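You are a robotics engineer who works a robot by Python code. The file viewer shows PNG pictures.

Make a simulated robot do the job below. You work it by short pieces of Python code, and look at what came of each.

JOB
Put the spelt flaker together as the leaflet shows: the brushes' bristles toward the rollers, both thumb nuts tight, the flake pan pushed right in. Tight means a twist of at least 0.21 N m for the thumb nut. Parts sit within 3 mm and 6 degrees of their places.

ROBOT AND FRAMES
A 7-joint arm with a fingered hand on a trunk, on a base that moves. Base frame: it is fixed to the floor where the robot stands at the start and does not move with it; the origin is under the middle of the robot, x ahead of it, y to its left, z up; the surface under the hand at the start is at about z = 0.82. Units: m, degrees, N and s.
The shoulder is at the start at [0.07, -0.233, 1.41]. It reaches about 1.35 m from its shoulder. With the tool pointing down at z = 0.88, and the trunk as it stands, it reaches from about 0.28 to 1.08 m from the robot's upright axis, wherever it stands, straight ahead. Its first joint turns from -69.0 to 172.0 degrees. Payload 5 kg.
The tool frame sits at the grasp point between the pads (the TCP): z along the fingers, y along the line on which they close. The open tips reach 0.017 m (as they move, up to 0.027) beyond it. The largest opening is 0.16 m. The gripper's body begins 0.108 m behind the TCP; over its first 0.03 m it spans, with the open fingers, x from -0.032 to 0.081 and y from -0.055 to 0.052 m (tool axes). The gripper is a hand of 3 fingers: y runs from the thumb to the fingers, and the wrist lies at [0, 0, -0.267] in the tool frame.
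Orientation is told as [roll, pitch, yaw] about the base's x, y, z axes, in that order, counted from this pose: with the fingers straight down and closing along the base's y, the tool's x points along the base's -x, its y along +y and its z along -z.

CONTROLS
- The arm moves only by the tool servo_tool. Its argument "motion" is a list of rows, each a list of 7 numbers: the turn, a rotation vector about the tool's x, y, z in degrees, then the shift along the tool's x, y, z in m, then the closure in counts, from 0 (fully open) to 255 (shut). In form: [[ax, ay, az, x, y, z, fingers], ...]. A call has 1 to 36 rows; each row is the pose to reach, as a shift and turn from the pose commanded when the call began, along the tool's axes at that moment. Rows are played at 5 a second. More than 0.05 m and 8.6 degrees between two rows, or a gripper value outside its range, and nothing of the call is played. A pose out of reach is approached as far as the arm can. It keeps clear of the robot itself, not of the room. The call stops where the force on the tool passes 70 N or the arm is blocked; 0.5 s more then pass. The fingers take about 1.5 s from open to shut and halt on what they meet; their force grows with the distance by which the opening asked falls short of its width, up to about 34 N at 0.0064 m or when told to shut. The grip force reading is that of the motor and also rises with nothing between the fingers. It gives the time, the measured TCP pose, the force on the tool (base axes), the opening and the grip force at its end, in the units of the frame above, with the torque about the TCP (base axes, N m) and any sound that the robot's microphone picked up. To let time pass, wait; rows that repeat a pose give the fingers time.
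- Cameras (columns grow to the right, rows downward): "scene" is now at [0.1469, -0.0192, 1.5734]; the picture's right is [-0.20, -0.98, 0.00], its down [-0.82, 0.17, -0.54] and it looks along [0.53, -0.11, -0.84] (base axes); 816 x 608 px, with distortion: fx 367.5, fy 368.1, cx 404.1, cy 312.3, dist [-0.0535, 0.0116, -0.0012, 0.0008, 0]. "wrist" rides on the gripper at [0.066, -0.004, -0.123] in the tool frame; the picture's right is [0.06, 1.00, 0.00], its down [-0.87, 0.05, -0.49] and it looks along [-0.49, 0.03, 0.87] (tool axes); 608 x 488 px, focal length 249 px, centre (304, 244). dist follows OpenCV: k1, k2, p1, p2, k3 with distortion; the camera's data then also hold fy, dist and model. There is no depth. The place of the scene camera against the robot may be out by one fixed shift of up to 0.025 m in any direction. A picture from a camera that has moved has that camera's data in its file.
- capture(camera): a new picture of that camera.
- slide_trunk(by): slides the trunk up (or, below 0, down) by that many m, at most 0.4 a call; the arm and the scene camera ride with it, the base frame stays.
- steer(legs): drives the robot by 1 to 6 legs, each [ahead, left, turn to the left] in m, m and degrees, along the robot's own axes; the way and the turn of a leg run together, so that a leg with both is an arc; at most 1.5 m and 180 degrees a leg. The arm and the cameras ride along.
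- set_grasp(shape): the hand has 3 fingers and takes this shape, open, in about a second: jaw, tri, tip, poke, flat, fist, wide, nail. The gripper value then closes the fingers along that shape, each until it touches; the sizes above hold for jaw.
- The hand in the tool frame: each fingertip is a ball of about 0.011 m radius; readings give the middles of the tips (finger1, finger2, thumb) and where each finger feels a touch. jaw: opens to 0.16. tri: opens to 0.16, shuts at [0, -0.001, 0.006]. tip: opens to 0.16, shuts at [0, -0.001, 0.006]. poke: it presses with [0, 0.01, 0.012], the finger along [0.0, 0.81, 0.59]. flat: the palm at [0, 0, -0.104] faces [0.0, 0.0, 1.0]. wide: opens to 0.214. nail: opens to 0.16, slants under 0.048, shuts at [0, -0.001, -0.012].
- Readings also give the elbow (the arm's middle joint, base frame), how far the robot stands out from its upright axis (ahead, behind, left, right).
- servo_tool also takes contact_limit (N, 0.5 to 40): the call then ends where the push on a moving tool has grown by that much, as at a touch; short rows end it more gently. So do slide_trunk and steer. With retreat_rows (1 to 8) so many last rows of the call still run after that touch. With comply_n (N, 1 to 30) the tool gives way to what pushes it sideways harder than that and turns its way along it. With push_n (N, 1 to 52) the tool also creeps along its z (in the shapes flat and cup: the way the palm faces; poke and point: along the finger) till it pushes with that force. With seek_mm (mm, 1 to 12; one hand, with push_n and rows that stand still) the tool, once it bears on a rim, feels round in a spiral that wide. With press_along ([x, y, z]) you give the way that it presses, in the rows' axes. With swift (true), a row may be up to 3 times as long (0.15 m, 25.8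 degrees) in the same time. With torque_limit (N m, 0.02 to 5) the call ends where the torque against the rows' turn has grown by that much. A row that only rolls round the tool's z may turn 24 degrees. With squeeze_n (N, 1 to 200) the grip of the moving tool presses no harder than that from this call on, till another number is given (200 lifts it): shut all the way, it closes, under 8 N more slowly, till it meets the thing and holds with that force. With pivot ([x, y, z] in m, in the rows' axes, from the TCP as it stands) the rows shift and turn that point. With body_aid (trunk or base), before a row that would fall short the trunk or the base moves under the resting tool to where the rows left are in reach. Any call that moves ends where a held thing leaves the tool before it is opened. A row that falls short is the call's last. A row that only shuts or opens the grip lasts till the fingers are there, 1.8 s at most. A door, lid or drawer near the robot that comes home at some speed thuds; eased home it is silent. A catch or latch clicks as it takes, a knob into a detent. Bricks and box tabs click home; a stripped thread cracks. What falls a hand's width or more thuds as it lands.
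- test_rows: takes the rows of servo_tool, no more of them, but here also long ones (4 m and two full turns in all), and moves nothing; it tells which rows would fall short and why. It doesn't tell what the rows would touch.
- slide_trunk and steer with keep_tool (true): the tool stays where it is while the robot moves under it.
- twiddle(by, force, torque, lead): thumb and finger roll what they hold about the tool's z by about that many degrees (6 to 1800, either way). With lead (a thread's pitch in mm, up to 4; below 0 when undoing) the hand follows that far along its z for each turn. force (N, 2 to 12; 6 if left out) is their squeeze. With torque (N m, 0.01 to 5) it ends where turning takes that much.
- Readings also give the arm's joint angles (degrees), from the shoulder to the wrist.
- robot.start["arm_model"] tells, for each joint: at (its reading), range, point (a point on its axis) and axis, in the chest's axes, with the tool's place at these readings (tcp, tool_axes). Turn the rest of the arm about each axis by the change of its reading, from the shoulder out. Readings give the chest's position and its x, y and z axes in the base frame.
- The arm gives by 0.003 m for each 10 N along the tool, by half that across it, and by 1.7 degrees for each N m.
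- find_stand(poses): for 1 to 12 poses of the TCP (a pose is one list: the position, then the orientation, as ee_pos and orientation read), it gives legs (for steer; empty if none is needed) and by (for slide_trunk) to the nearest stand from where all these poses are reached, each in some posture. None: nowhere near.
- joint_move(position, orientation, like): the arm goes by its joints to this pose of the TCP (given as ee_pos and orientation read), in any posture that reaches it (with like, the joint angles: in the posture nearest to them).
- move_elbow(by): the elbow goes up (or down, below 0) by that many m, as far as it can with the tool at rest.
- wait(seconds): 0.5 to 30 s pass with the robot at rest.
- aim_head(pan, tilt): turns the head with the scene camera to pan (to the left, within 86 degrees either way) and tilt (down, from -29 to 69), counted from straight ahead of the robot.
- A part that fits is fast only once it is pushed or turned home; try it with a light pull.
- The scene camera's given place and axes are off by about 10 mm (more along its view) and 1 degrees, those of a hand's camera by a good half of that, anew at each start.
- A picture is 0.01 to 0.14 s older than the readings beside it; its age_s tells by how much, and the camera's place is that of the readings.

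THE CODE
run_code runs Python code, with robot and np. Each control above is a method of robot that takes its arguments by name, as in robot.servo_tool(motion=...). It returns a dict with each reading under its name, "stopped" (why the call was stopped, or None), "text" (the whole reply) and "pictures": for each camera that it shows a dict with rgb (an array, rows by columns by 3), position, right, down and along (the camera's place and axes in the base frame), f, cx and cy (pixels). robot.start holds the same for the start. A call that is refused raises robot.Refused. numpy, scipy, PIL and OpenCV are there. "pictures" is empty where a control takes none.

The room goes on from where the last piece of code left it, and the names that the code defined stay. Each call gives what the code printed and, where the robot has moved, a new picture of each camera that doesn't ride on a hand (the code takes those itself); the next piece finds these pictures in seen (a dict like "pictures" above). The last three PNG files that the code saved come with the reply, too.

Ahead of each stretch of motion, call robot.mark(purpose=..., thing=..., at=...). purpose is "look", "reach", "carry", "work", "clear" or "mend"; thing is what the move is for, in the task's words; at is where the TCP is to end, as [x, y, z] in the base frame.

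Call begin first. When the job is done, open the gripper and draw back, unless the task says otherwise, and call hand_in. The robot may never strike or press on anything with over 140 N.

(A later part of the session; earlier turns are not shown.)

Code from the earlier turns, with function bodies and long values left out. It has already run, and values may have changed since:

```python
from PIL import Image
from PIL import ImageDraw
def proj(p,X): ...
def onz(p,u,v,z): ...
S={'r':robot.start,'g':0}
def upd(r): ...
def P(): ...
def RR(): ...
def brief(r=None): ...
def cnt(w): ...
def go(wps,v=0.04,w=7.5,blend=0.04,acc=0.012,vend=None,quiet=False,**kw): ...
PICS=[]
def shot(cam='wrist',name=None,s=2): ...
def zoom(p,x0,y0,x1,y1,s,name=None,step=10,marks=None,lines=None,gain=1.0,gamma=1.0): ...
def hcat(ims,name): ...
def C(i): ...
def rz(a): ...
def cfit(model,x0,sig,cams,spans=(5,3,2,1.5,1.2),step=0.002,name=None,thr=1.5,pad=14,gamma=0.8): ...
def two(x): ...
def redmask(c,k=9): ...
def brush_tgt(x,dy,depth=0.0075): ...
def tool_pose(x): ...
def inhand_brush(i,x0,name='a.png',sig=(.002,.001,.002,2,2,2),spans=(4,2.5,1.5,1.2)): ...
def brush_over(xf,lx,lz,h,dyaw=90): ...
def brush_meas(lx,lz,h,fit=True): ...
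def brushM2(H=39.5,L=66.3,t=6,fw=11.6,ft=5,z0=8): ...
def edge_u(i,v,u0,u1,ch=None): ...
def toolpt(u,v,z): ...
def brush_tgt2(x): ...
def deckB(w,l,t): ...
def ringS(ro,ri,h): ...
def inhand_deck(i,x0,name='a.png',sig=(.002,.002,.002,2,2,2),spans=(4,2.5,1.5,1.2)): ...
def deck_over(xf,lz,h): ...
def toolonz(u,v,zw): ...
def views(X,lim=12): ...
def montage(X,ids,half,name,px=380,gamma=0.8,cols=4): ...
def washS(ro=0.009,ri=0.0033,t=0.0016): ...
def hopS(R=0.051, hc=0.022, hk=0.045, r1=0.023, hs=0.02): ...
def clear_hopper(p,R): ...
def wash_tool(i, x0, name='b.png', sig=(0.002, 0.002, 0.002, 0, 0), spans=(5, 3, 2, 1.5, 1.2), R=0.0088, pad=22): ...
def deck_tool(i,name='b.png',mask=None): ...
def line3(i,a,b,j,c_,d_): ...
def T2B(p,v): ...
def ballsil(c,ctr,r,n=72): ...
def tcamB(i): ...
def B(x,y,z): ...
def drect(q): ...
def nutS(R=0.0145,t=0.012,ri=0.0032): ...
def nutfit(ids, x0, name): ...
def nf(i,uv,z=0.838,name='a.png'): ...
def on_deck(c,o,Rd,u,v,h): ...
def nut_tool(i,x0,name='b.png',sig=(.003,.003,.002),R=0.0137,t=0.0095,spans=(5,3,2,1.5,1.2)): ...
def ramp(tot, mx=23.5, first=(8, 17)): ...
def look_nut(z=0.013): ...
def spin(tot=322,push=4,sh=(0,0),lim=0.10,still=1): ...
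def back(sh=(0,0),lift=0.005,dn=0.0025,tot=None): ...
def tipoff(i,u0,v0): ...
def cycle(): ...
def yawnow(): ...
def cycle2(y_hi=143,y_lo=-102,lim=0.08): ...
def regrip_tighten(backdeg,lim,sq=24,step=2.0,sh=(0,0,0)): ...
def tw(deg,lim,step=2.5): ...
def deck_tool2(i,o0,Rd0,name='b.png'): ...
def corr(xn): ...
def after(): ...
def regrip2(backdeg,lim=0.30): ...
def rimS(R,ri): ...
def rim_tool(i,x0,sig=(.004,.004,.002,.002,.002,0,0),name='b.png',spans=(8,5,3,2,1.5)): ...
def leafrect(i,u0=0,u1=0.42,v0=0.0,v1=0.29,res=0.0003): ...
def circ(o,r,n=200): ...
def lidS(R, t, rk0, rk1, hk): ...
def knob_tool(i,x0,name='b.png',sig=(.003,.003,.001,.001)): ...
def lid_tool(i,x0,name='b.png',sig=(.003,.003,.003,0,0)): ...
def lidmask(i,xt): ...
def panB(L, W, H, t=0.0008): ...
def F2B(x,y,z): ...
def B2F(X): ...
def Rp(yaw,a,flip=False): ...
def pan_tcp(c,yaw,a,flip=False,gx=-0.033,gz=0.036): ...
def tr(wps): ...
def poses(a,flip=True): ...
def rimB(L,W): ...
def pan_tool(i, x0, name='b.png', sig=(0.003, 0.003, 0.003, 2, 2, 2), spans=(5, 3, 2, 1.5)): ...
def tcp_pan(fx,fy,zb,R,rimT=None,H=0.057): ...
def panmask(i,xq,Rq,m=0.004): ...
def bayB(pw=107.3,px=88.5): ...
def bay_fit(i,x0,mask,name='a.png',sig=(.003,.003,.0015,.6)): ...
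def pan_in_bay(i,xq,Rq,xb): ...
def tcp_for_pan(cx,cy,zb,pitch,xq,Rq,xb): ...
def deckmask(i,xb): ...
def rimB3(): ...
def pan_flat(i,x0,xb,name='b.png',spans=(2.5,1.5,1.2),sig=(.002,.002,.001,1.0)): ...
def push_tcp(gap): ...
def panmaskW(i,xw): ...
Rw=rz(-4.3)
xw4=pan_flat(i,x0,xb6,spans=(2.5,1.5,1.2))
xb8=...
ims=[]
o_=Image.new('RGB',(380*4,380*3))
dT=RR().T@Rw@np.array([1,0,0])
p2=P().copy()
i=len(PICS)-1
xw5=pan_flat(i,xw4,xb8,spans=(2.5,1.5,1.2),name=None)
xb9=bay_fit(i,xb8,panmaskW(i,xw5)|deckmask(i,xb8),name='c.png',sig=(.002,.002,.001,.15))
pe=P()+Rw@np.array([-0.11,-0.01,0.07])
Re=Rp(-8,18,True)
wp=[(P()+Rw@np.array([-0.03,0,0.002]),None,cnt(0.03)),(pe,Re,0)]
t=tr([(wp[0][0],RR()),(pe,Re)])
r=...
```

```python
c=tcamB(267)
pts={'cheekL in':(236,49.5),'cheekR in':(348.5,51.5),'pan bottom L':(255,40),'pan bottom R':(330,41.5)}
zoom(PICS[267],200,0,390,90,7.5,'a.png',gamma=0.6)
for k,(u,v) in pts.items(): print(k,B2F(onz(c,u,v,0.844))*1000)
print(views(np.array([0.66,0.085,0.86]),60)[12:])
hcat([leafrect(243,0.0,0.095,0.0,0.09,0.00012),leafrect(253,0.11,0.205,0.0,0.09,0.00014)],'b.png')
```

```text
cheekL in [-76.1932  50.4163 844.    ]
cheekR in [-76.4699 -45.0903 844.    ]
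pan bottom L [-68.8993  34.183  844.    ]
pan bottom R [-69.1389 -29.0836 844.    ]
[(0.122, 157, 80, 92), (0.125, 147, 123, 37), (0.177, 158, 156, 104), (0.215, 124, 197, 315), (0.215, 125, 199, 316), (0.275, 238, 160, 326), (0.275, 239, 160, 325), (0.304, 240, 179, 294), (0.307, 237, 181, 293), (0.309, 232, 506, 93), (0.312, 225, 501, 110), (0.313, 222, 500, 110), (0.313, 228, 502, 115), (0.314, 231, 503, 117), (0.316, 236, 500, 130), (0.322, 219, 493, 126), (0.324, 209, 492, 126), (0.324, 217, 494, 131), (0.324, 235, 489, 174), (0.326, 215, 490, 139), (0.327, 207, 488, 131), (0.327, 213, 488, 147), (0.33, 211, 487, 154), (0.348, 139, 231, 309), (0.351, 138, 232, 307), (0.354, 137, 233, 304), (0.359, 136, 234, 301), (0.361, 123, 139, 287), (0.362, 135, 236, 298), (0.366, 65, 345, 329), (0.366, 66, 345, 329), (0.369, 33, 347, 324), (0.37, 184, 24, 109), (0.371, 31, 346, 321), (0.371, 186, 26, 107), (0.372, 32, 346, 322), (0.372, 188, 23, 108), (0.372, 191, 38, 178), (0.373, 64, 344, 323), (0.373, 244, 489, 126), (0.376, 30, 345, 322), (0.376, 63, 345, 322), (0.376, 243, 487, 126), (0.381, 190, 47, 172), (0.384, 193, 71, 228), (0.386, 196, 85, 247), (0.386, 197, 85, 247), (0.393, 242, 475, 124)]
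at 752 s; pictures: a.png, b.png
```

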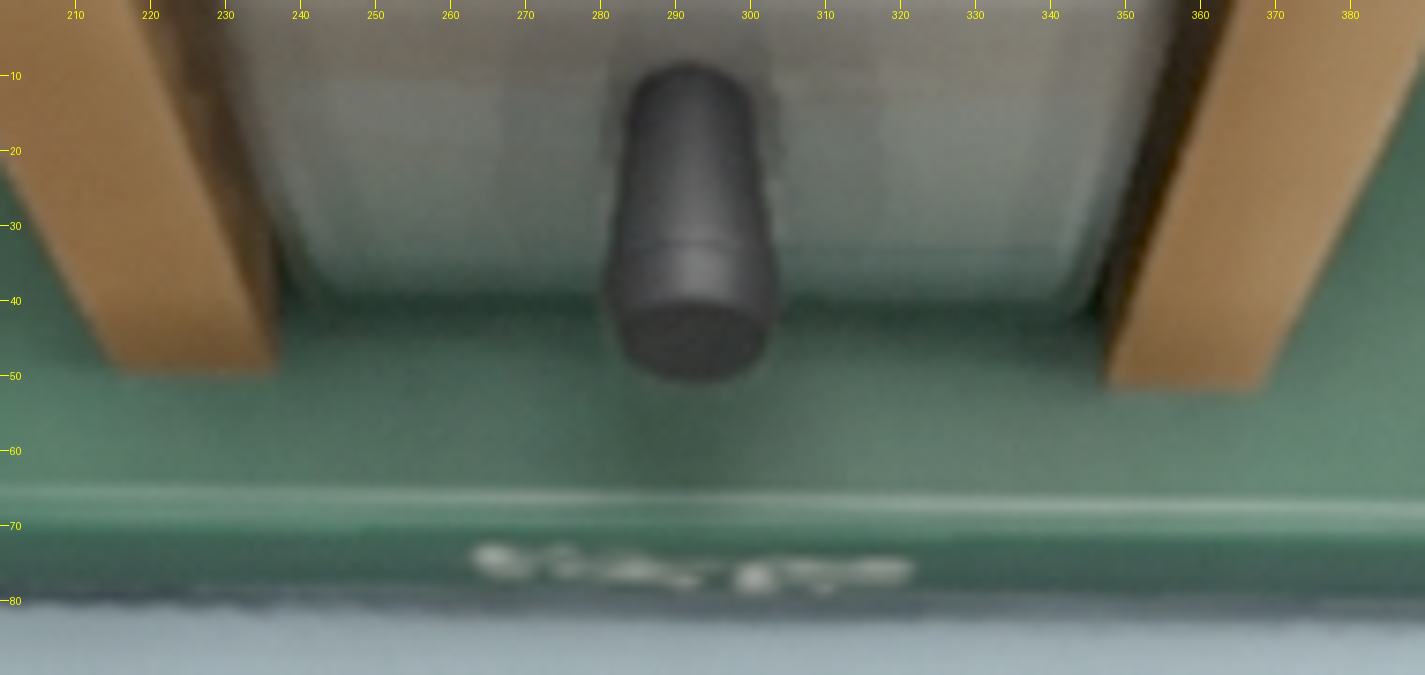

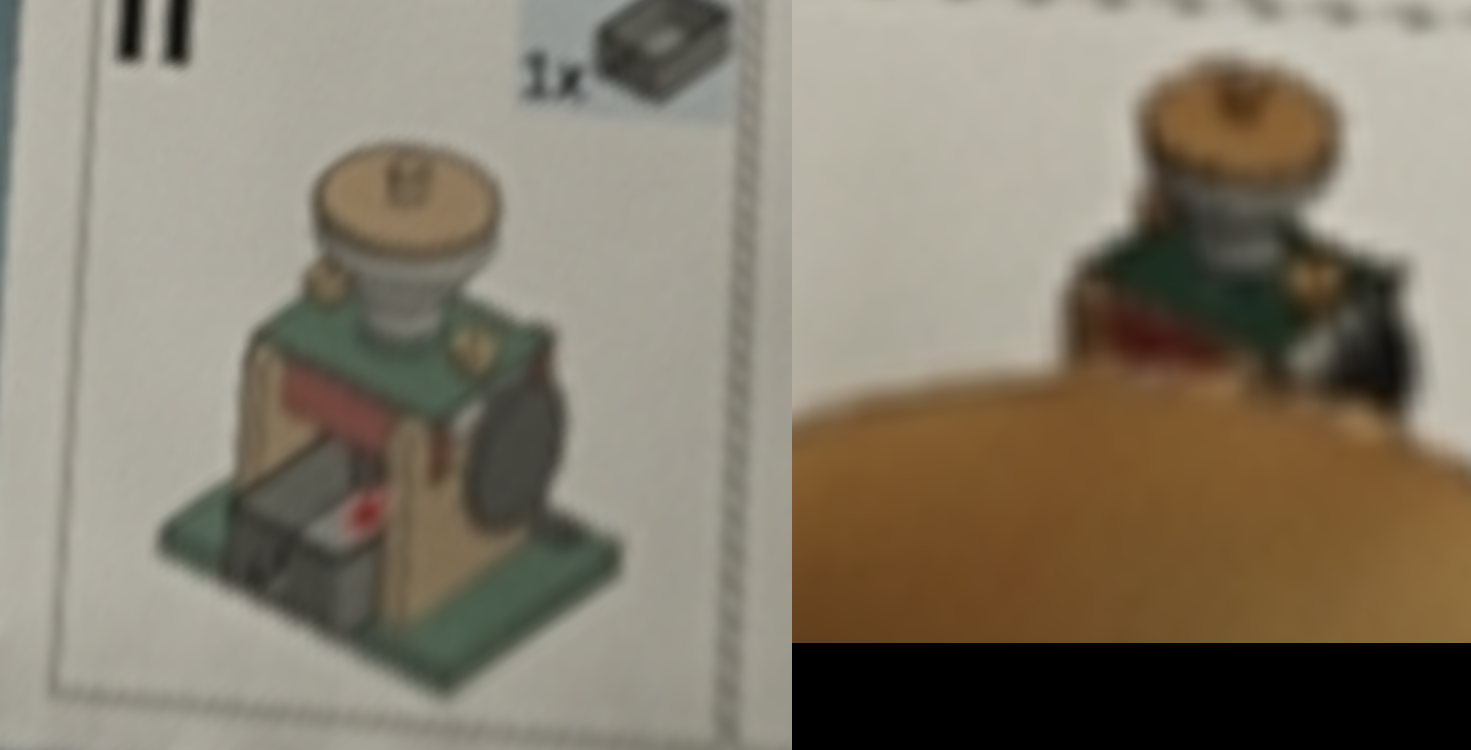

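```python
Xh=np.array([0.7325,0.234,0.85])
vs=views(Xh,60); print(vs[:40])
xhold=cfit(lambda x:(np.array([[-x[5],0,x[3],x[3]],[-1e-5,0,x[4],x[4]]]),x[:3],np.eye(3)),[0.7325,0.234,0.85,0.034,0.021,0.025],(.003,.003,.005,.004,.004,.004),[tcamB(241),tcamB(254),tcamB(255),tcamB(243)],name='a.png',spans=(8,5,3,2,1.5),step=0.002)
montage(np.array([0.7325,0.234,0.87]),[124,130,147,158,135,119,60,7],0.07,'b.png',gamma=0.6)
```

```text
[(0.187, 238, 289, 205), (0.187, 239, 289, 205), (0.191, 129, 139, 379), (0.193, 130, 138, 378), (0.194, 128, 145, 373), (0.195, 131, 139, 373), (0.202, 134, 153, 351), (0.211, 127, 171, 344), (0.221, 144, 17, 333), (0.221, 145, 17, 333), (0.221, 146, 17, 333), (0.228, 68, 44, 179), (0.232, 237, 291, 189), (0.265, 124, 380, 355), (0.266, 125, 380, 356), (0.328, 67, 198, 149), (0.333, 5, 370, 464), (0.334, 6, 370, 463), (0.34, 4, 366, 450), (0.353, 3, 370, 384), (0.433, 223, 590, 206), (0.434, 221, 592, 204), (0.434, 224, 593, 204), (0.434, 226, 596, 195), (0.439, 2, 290, 305), (0.439, 220, 583, 202), (0.46, 17, 253, 299), (0.466, 139, 278, 375), (0.469, 138, 279, 373), (0.471, 137, 279, 370), (0.475, 136, 278, 367), (0.478, 135, 280, 363), (0.496, 122, 129, 360), (0.497, 123, 127, 361), (0.51, 121, 137, 345), (0.511, 119, 139, 345), (0.526, 196, 29, 308), (0.526, 197, 28, 308), (0.532, 49, 236, 324), (0.536, 0, 260, 253)]
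cfit [0.7352 0.2356 0.8467 0.0362 0.0198 0.0211] n [(118, 146), (315, 319), (52, 54), (39, 39)] med 0.29
at 752 s; pictures: a.png, b.png
```

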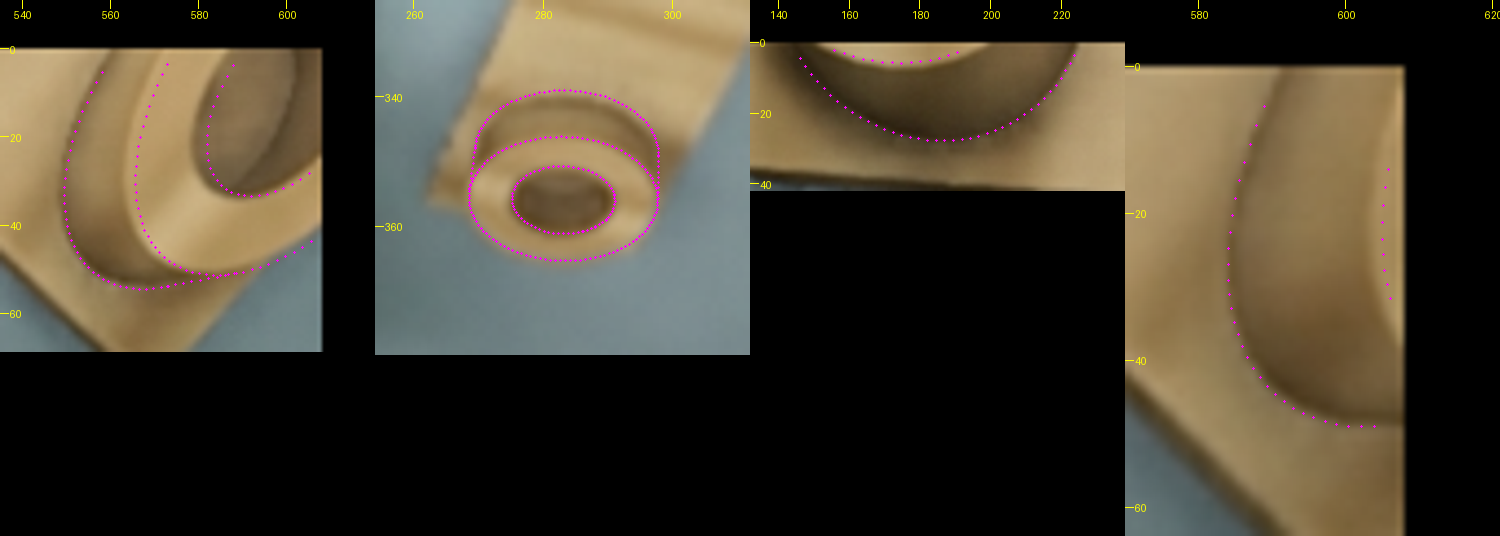

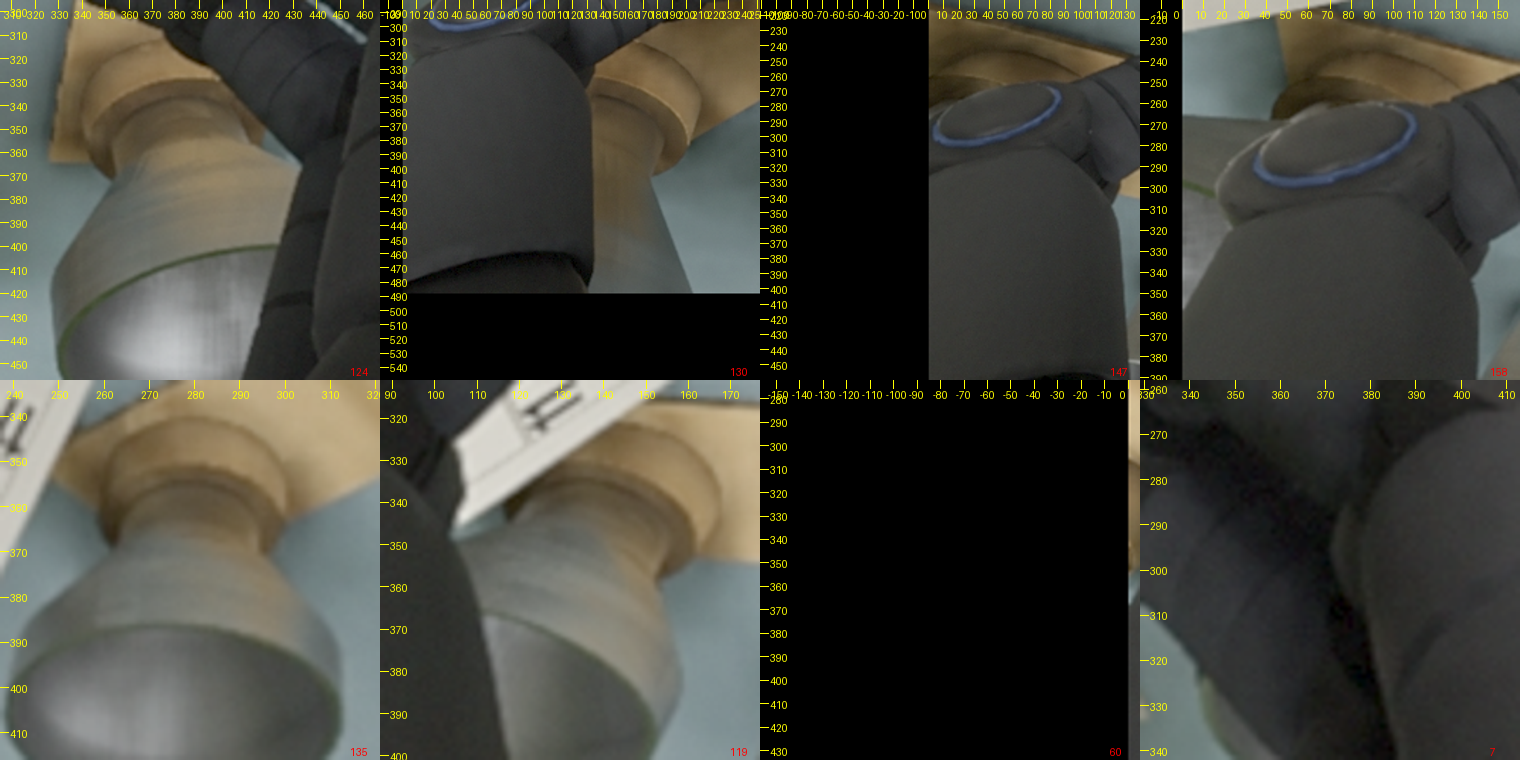

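Request:
hand_in()

```text
Handed in.
```

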